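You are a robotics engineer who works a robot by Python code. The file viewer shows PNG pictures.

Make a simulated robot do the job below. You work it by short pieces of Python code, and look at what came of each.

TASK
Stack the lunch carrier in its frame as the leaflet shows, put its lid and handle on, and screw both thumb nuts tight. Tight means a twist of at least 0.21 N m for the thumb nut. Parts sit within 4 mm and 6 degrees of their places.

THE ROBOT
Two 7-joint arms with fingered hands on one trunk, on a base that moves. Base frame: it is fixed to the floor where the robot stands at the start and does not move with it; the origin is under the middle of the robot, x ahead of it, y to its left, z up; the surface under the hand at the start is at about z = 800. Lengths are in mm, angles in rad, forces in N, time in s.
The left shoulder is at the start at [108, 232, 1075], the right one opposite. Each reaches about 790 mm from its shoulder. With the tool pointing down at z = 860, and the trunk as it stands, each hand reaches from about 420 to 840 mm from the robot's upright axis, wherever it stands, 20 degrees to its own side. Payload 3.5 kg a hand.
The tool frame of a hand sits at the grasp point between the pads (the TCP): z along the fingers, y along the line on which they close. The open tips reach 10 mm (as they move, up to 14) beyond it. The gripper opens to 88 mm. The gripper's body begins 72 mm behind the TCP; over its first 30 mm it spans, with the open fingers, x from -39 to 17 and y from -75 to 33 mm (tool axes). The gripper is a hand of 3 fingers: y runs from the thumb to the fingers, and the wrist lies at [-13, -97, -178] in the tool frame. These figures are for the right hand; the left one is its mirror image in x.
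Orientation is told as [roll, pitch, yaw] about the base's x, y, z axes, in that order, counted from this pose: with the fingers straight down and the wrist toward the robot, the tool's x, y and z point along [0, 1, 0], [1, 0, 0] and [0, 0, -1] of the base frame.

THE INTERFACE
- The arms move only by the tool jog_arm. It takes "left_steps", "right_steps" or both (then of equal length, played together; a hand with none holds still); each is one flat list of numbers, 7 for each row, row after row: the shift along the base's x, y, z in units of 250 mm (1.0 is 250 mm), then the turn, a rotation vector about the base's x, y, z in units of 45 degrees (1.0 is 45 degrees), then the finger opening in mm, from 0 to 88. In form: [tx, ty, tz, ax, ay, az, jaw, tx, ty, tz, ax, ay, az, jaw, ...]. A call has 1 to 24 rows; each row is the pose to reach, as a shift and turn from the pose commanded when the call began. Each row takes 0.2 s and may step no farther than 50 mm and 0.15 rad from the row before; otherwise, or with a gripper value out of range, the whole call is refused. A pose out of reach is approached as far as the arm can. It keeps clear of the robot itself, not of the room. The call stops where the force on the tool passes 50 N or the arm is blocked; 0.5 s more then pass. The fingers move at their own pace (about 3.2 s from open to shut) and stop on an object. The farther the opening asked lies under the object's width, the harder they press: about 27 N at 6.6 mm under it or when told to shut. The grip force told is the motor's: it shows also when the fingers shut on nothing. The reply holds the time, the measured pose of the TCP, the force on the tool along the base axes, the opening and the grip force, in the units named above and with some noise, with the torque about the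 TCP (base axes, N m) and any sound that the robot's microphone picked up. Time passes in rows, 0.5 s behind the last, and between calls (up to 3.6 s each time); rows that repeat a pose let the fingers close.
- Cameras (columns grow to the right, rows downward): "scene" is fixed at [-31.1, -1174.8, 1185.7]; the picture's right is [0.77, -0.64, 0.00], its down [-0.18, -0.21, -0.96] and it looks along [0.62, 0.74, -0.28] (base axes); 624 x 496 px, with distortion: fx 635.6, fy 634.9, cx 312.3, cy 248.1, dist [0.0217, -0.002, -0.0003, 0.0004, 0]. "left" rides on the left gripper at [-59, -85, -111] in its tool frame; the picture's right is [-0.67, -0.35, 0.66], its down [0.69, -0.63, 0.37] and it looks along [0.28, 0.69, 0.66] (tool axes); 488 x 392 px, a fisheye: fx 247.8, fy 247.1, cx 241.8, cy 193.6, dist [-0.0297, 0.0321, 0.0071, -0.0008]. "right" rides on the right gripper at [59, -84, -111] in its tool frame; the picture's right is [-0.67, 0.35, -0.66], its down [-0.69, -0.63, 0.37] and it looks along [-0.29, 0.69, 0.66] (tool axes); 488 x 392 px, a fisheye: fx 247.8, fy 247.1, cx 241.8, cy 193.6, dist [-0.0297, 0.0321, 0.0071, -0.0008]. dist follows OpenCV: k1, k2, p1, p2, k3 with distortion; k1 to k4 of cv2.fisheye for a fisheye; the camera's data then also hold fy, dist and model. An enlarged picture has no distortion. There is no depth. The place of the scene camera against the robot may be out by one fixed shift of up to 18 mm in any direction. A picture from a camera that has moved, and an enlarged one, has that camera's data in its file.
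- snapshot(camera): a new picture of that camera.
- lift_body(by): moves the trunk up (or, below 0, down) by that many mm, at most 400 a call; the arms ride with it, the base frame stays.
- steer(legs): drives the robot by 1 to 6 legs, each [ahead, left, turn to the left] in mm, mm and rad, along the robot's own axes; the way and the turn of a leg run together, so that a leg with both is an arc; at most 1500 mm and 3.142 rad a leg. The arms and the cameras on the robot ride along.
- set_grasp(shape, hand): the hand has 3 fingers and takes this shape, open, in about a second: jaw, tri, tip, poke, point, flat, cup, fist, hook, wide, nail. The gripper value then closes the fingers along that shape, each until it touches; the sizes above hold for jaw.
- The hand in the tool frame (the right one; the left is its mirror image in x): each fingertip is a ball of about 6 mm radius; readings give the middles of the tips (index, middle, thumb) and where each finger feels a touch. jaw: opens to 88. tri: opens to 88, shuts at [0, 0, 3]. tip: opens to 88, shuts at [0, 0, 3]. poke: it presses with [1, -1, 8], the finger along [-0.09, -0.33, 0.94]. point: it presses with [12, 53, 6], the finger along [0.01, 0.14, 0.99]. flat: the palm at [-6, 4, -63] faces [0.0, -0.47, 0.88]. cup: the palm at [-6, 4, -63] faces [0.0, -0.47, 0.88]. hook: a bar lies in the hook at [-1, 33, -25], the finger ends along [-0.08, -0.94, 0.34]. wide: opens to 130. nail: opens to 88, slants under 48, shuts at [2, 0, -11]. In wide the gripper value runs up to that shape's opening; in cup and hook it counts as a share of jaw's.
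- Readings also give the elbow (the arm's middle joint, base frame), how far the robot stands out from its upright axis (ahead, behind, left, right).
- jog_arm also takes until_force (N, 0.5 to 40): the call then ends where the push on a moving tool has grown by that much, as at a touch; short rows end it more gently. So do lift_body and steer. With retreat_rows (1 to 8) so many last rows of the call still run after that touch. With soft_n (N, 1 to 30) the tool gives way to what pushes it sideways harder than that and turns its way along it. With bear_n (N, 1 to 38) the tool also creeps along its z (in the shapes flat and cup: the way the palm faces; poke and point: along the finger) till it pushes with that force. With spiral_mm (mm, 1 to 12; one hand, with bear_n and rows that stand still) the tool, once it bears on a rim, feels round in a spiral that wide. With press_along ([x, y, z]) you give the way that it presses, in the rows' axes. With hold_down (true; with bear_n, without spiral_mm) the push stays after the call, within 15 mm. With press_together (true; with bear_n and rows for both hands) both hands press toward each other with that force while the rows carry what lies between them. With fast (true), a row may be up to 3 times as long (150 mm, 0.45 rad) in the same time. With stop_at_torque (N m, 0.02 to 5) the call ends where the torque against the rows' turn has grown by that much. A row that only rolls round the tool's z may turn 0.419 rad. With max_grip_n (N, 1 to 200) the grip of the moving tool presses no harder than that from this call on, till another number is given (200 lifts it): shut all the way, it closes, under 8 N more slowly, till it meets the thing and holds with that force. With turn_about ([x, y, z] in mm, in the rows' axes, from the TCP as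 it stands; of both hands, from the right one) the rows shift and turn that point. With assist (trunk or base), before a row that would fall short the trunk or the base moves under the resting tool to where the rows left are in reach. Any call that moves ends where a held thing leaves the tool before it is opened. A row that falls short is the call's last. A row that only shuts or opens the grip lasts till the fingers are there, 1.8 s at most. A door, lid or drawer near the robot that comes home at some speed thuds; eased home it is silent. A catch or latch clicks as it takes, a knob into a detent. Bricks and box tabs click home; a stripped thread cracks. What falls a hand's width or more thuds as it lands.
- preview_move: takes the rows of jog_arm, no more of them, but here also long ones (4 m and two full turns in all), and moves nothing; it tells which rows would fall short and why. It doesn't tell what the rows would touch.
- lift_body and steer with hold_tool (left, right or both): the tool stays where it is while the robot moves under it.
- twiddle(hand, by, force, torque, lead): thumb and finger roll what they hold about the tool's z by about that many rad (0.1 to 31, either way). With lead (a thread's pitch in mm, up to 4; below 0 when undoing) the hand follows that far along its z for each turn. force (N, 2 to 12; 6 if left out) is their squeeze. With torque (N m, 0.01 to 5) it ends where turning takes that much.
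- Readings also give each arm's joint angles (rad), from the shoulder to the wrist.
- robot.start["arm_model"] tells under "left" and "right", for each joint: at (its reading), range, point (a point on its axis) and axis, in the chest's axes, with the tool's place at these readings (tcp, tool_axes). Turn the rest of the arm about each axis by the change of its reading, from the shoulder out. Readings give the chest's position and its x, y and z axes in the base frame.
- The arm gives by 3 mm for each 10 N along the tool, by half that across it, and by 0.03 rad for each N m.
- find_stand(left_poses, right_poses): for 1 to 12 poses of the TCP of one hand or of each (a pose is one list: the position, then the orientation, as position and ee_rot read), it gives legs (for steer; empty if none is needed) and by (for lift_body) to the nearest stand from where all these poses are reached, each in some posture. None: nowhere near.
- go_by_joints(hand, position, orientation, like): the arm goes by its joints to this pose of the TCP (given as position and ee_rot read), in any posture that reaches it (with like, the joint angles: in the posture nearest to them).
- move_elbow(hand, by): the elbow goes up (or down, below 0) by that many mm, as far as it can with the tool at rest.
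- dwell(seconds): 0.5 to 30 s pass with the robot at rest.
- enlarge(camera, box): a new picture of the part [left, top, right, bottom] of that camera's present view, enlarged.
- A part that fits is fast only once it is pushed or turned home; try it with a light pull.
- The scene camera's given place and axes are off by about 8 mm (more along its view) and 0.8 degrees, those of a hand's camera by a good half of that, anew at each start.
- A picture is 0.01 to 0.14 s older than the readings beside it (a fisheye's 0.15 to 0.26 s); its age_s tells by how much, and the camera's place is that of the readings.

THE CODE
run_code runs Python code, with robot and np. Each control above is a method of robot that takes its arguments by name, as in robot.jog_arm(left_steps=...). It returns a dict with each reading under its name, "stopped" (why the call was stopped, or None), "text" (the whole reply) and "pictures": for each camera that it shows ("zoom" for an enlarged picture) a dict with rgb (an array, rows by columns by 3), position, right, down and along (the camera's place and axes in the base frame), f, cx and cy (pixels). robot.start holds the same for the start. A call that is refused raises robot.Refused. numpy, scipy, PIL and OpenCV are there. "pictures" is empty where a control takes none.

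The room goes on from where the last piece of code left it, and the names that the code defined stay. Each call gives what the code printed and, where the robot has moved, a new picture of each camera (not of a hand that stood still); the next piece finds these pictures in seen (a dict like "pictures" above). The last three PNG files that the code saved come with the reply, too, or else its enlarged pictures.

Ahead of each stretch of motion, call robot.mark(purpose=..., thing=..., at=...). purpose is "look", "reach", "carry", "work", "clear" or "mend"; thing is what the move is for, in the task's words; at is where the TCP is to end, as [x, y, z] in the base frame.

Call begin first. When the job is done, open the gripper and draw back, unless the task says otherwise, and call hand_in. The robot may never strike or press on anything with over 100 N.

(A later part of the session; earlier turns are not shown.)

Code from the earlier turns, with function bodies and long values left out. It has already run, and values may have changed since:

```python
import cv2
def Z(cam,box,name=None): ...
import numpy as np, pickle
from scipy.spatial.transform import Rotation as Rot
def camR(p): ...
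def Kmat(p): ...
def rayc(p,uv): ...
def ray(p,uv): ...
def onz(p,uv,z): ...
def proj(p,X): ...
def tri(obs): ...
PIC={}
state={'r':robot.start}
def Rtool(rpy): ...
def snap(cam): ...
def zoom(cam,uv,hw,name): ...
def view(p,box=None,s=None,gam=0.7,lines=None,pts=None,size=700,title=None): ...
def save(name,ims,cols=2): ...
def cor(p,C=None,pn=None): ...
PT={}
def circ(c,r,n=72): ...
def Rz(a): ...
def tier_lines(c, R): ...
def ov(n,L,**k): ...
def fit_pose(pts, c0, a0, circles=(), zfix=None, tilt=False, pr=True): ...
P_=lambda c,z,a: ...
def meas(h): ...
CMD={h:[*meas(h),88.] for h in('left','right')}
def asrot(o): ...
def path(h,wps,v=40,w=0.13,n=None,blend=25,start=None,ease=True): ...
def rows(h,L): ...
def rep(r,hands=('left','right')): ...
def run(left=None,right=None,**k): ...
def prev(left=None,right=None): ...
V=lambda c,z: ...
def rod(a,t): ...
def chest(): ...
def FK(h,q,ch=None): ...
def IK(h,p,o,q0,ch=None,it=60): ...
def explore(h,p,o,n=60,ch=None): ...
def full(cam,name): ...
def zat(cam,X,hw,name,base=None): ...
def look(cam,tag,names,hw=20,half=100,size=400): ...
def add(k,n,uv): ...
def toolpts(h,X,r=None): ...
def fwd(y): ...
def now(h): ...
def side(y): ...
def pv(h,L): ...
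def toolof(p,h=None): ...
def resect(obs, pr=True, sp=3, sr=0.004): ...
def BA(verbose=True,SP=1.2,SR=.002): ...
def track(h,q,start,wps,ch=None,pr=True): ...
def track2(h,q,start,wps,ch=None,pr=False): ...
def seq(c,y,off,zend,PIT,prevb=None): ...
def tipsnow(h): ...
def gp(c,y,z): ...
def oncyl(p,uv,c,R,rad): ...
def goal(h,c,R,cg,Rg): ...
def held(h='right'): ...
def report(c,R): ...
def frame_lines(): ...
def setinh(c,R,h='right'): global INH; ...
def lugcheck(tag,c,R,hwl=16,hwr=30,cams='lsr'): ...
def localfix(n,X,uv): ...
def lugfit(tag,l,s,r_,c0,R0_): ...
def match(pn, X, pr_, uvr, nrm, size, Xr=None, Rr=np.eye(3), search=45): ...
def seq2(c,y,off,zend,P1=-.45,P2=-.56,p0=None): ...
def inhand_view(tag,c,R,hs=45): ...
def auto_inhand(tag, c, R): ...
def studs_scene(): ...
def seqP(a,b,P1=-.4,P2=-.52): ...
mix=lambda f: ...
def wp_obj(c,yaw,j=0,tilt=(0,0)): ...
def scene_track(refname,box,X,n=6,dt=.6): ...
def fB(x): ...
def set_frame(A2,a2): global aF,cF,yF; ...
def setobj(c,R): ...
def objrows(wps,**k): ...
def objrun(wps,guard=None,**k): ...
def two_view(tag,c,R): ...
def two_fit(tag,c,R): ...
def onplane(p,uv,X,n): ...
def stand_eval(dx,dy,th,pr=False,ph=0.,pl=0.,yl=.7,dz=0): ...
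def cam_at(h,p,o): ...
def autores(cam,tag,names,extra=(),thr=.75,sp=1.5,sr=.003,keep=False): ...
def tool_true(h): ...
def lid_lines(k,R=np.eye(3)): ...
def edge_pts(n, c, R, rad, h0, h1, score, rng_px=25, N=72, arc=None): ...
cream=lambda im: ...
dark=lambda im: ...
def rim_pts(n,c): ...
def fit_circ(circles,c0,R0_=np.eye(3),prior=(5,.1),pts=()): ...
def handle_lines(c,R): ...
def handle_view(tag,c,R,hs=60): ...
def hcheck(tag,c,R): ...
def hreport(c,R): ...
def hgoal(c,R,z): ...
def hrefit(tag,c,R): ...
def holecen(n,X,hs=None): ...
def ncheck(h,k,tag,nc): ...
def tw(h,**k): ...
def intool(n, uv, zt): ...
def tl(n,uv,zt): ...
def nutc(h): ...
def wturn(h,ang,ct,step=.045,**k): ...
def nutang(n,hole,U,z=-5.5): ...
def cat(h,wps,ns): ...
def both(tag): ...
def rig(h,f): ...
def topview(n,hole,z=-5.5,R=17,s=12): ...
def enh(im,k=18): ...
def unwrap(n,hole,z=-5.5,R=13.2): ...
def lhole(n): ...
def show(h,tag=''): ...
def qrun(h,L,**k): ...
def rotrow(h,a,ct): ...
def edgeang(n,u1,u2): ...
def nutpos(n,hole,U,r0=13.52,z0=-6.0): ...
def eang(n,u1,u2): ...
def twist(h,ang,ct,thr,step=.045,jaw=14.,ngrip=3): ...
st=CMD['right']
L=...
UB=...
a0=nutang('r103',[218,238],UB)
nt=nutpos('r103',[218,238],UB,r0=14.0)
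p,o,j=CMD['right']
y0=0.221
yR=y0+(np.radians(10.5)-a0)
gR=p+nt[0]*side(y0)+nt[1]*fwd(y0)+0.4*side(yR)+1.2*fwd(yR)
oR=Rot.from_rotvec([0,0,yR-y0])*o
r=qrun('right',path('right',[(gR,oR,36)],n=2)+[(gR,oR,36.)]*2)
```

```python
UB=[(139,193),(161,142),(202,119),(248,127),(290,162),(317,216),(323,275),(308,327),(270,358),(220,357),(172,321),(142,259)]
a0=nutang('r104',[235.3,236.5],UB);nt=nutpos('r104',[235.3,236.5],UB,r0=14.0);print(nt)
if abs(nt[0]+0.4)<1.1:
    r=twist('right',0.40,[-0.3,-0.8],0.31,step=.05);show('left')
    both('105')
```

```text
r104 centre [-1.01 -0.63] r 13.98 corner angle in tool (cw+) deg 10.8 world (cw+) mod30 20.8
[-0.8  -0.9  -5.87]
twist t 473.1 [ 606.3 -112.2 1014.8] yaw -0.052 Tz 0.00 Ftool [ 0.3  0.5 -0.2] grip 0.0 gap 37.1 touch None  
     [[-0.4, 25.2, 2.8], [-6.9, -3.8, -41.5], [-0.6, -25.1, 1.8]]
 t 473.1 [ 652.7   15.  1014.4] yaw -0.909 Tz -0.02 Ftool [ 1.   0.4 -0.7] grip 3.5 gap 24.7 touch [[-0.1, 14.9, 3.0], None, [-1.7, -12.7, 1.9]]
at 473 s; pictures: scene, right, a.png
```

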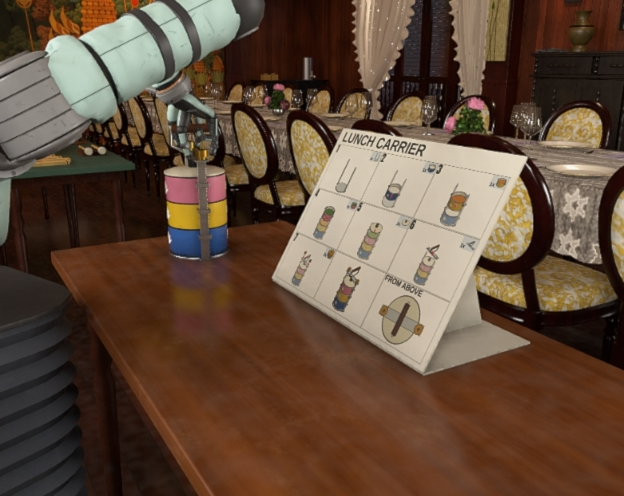

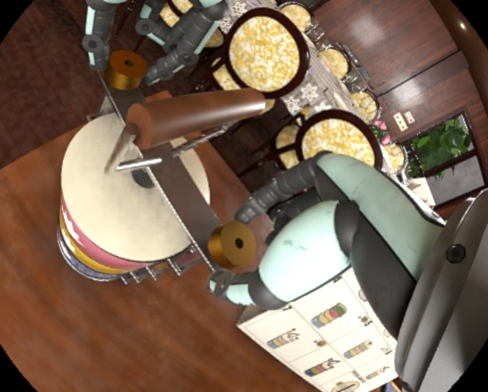

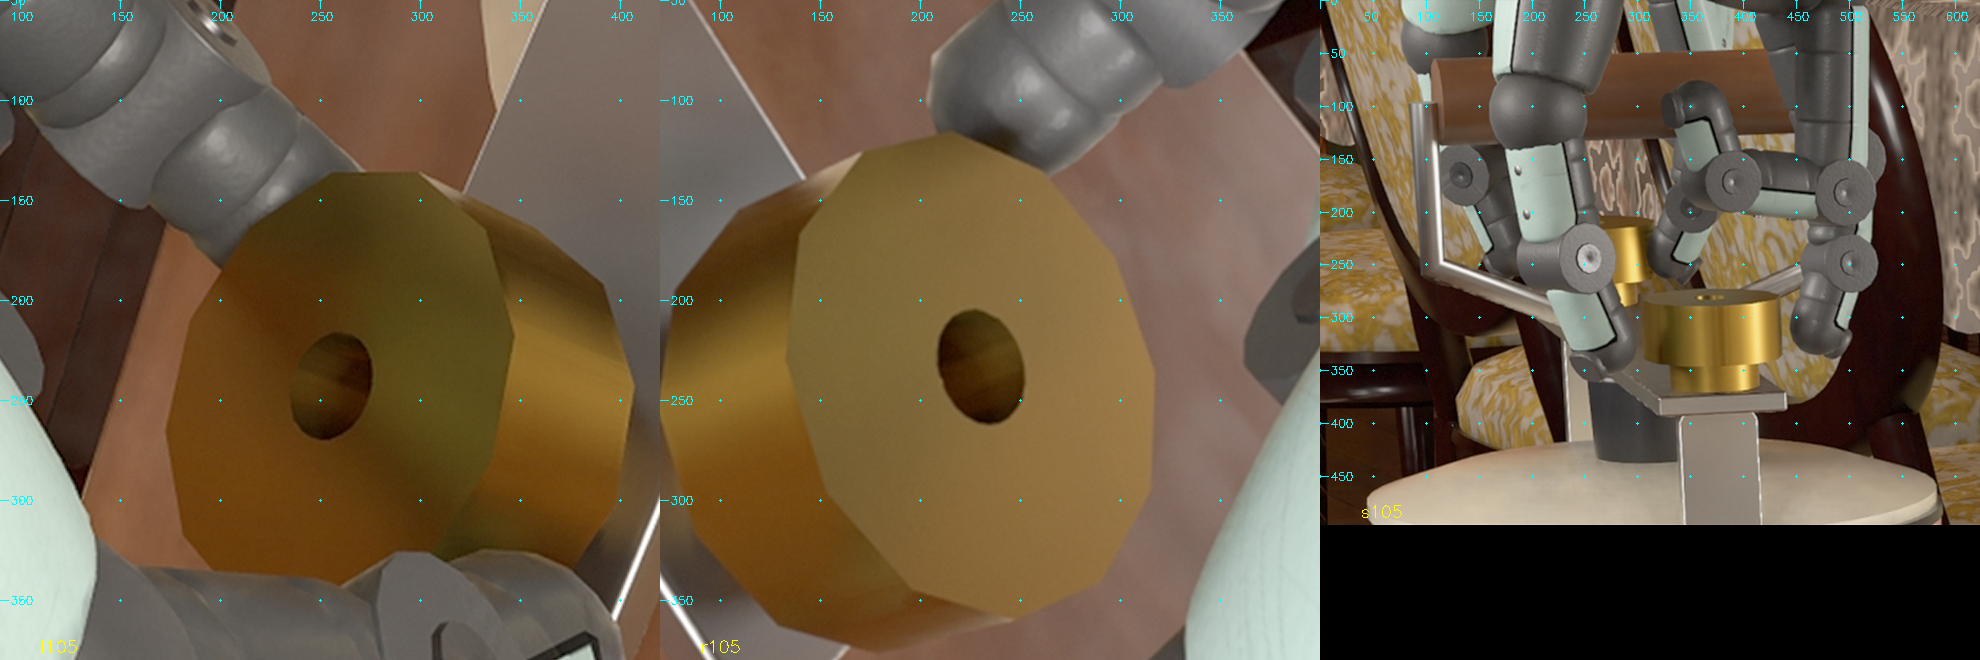

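```python
UB=[(133,229),(140,166),(171,126),(216,115),(262,134),(298,180),(318,239),(315,296),(291,341),(246,360),(196,343),(154,295)]
a0=nutang('r105',[230.5,233],UB);nt=nutpos('r105',[230.5,233],UB,r0=14.0);print(nt)
U=[(173,265),(185,211),(215,164),(256,136),(299,136),(333,164),(347,217),(336,281),(181,318)]
nutang('l105',[255.5,243],U)
def pang(n,a,b):
    # sub-pixel fit of the plate's bright edge between two rough points
    im=cv2.GaussianBlur(PIC[n]['rgb'].astype(np.float32).sum(2),(0,0),1);a=np.array(a,float);b=np.array(b,float);t=(b-a)/np.linalg.norm(b-a);nn=np.array([-t[1],t[0]]);Q=[]
    for f in np.linspace(0,1,25):
        s=np.linspace(-7,7,57);P=(a+(b-a)*f+np.outer(s,nn)).astype(np.float32);v=cv2.remap(im,P[None,:,0],P[None,:,1],cv2.INTER_LINEAR)[0];Q.append(tl(n,P[np.argmax(v)],13)[:2])
    Q=np.array(Q);d=np.linalg.svd(Q-Q.mean(0))[2][0];return np.degrees(np.arctan2(d[1],d[0]))%180
save('a.png',[view(n,size=620) for n in('r103','r104','r105')],3)
```

```text
r105 centre [-0.62  0.41] r 14.07 corner angle in tool (cw+) deg -7.4 world (cw+) mod30 25.6
[-0.02 -0.38 -6.54]
l105 centre [-1.65 -0.41] r 13.44 corner angle in tool (cw+) deg -2.6 world (cw+) mod30 19.5
at 473 s; pictures: a.png
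```

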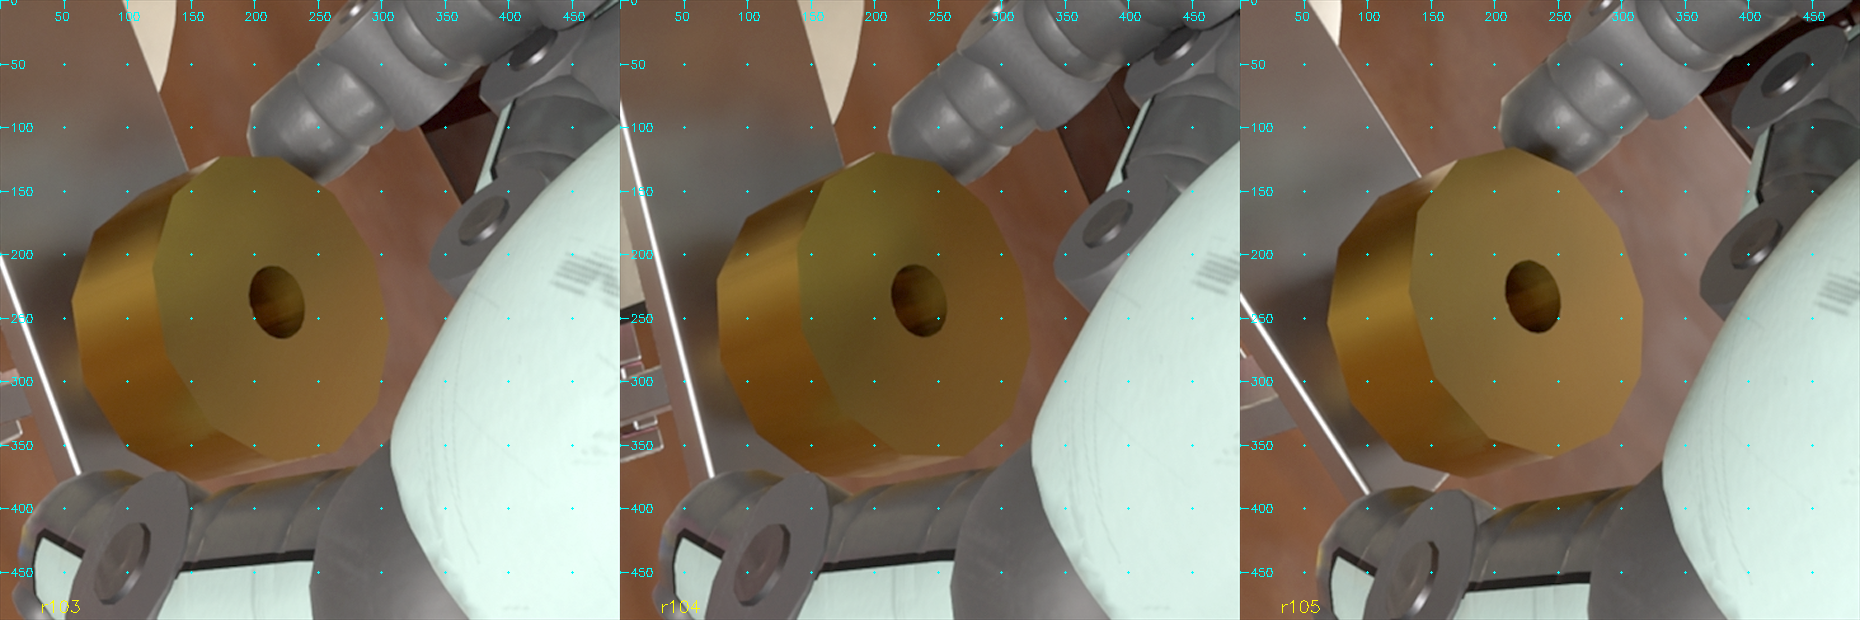

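```python
pl,ol,_=CMD['left'];pr,orr,_=CMD['right']
wL=[(pl+[0,0,55],ol,45),([575,150,1100],-.9,60)];wR=[(pr+[0,0,55],orr,45),([545,-255,1100],.55,60)]
print(pv('left',wL),pv('right',wR))
robot.mark(purpose='clear',thing='lunch carrier',at=[545,-255,1100])
r=qrun('left',[(pl,ol,40.)]);show('left')
r=run(left=path('left',wL,n=10,blend=15),right=path('right',wR,n=10,blend=15))
r=robot.dwell(seconds=0.5);state['r']=r
cc=V((PT['A']+PT['B'])/2,925)
zat('scene',cc,80,'sF');zat('scene',V(cc,1005),30,'sF2');zat('left',V(cc,950),75,'lF');zat('right',V(cc,950),85,'rF')
save('a.png',[view('sF',size=950),view('sF2',size=950)],2);save('b.png',[view('lF',size=900),view('rF',size=900)],2)
```

```text
every row is in reach every row is in reach
 t 474.6 [ 652.5   15.3 1014.3] yaw -0.909 Tz -0.01 Ftool [0.3 0.5 0.2] grip 0.1 gap 38.4 touch None  
t 477.1 stopped: None
  left [575.3, 147.7, 1101.1] [-0.005, 0.0, -0.906] F [-0.5, -0.2, 1.0] T [0.0, -0.02, 0.02] gap 61.4 grip 0.0 elbow [271.4, 302.7, 1158.0] cmd [ 575.  150. 1100.]
  right [543.7, -255.8, 1098.5] [0.0, -0.009, 0.546] F [0.0, 0.3, -0.7] T [-0.01, 0.03, -0.01] gap 61.1 grip 0.1 elbow [413.3, -601.0, 1247.3] cmd [ 545. -255. 1100.]
   left joints allow a turn about the tool's z of : [0.524, -2.793]
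   right joints allow a turn about the tool's z of : [1.745, -1.571]
at 478 s; pictures: scene, right, left, a.png, b.png
```

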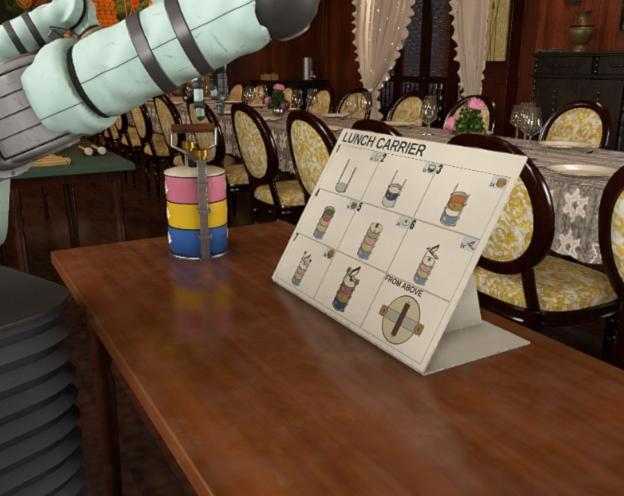

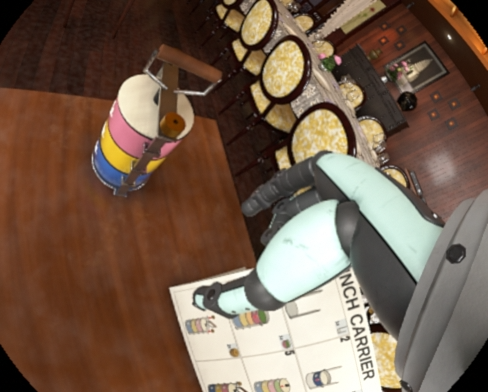

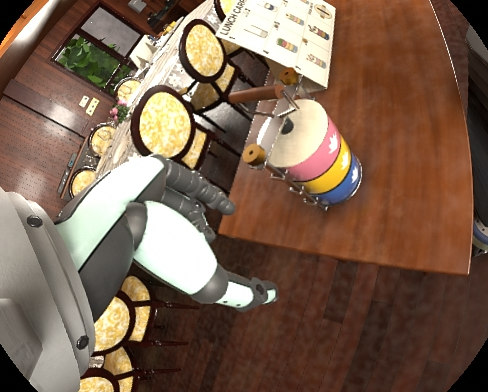

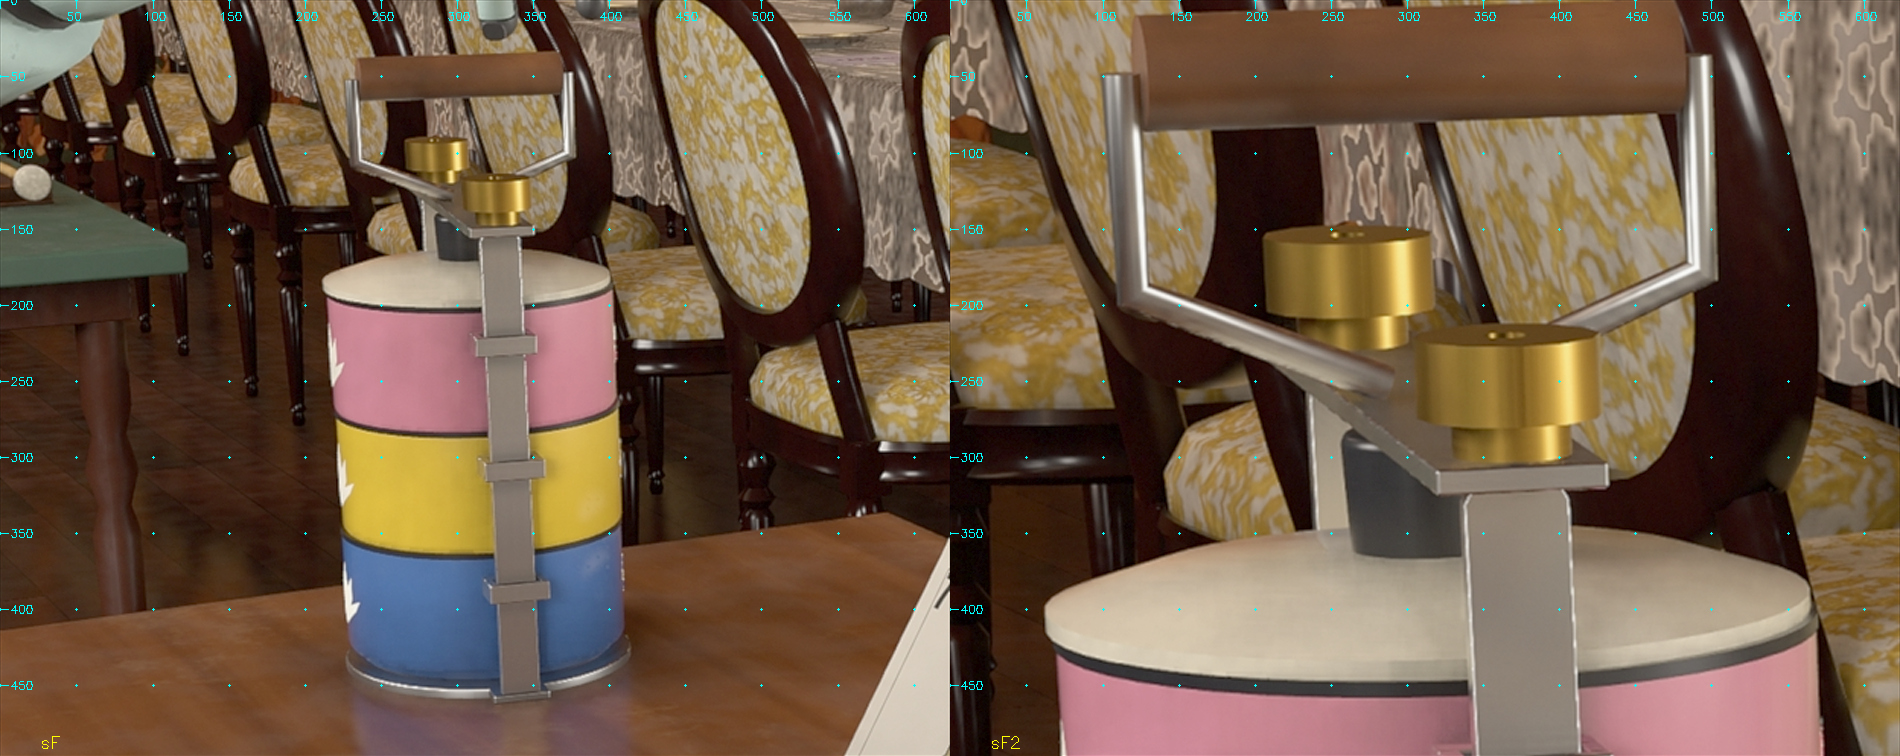

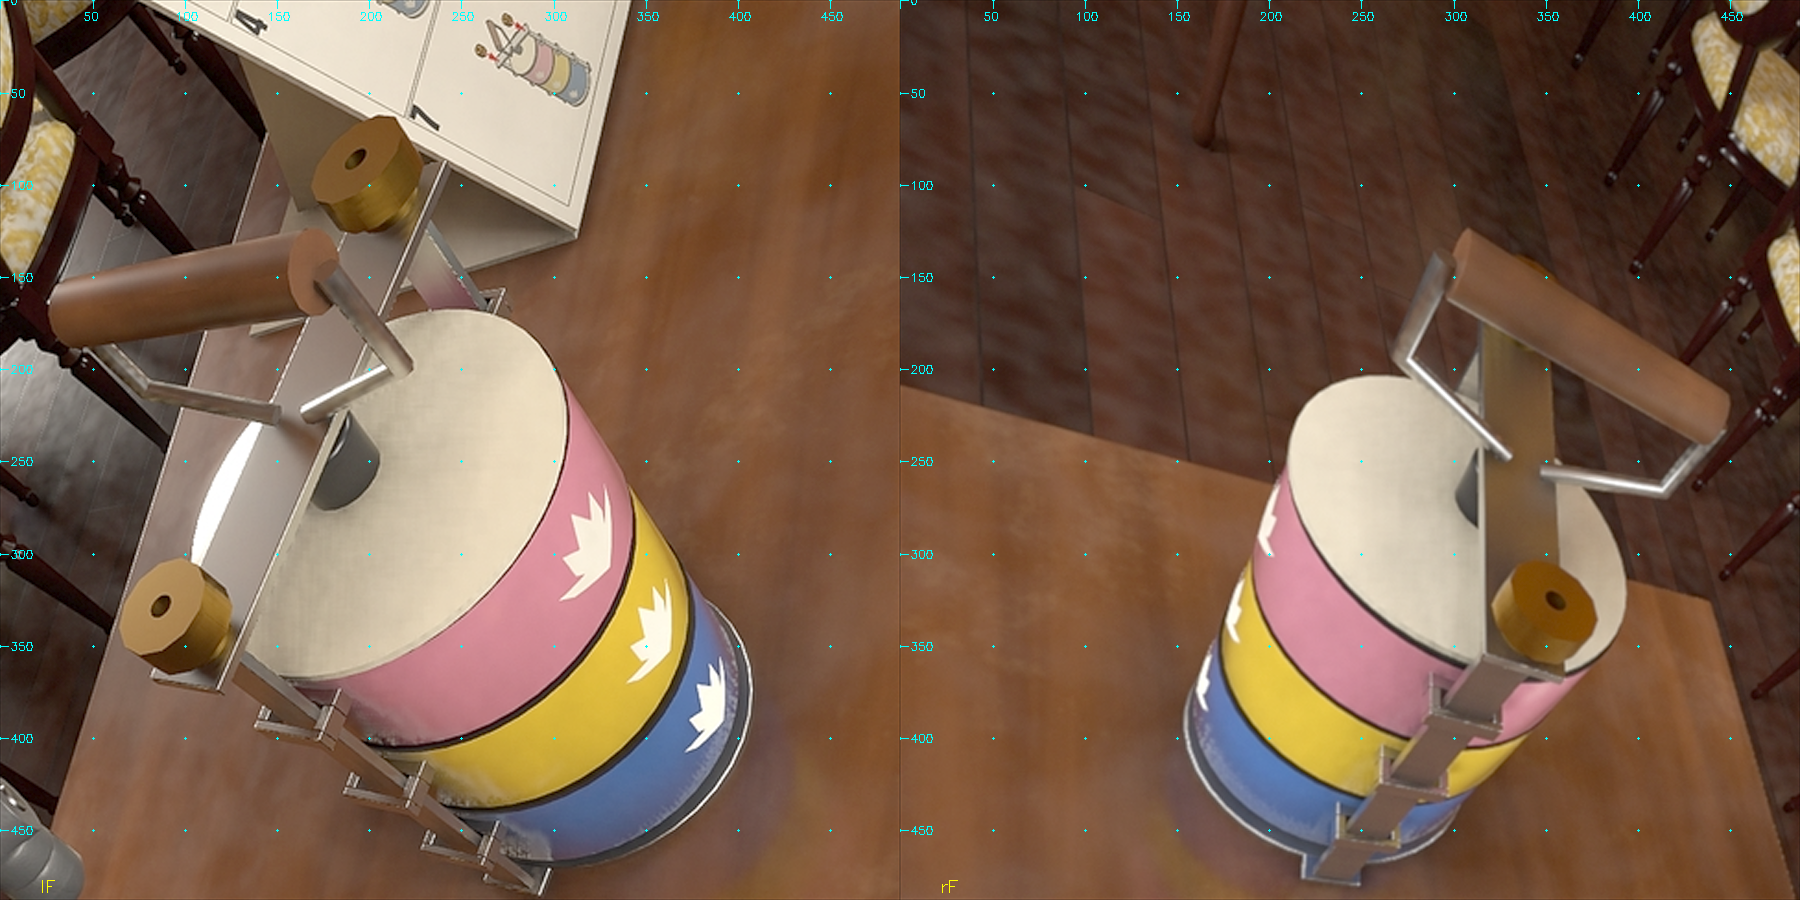

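```python
zoom('scene',(345,295),75,'leafF');zoom('scene',(343,290),30,'leafF2')
save('a.png',[view('leafF',size=900),view('leafF2',size=900)],2)
```

```text
at 478 s; pictures: a.png
```

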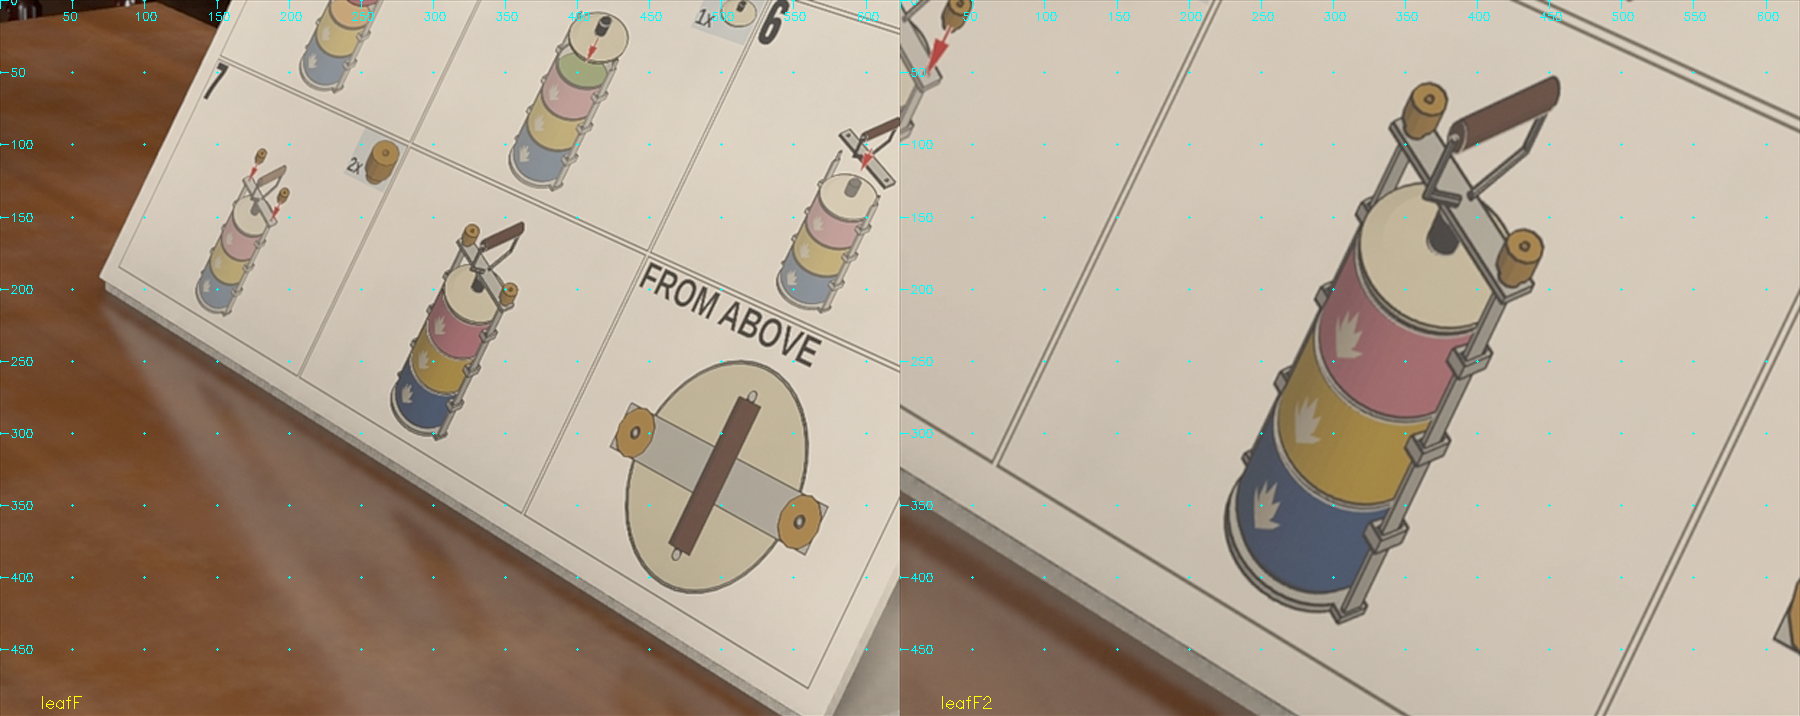

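Request:
hand_in()

```text
Handed in.
```

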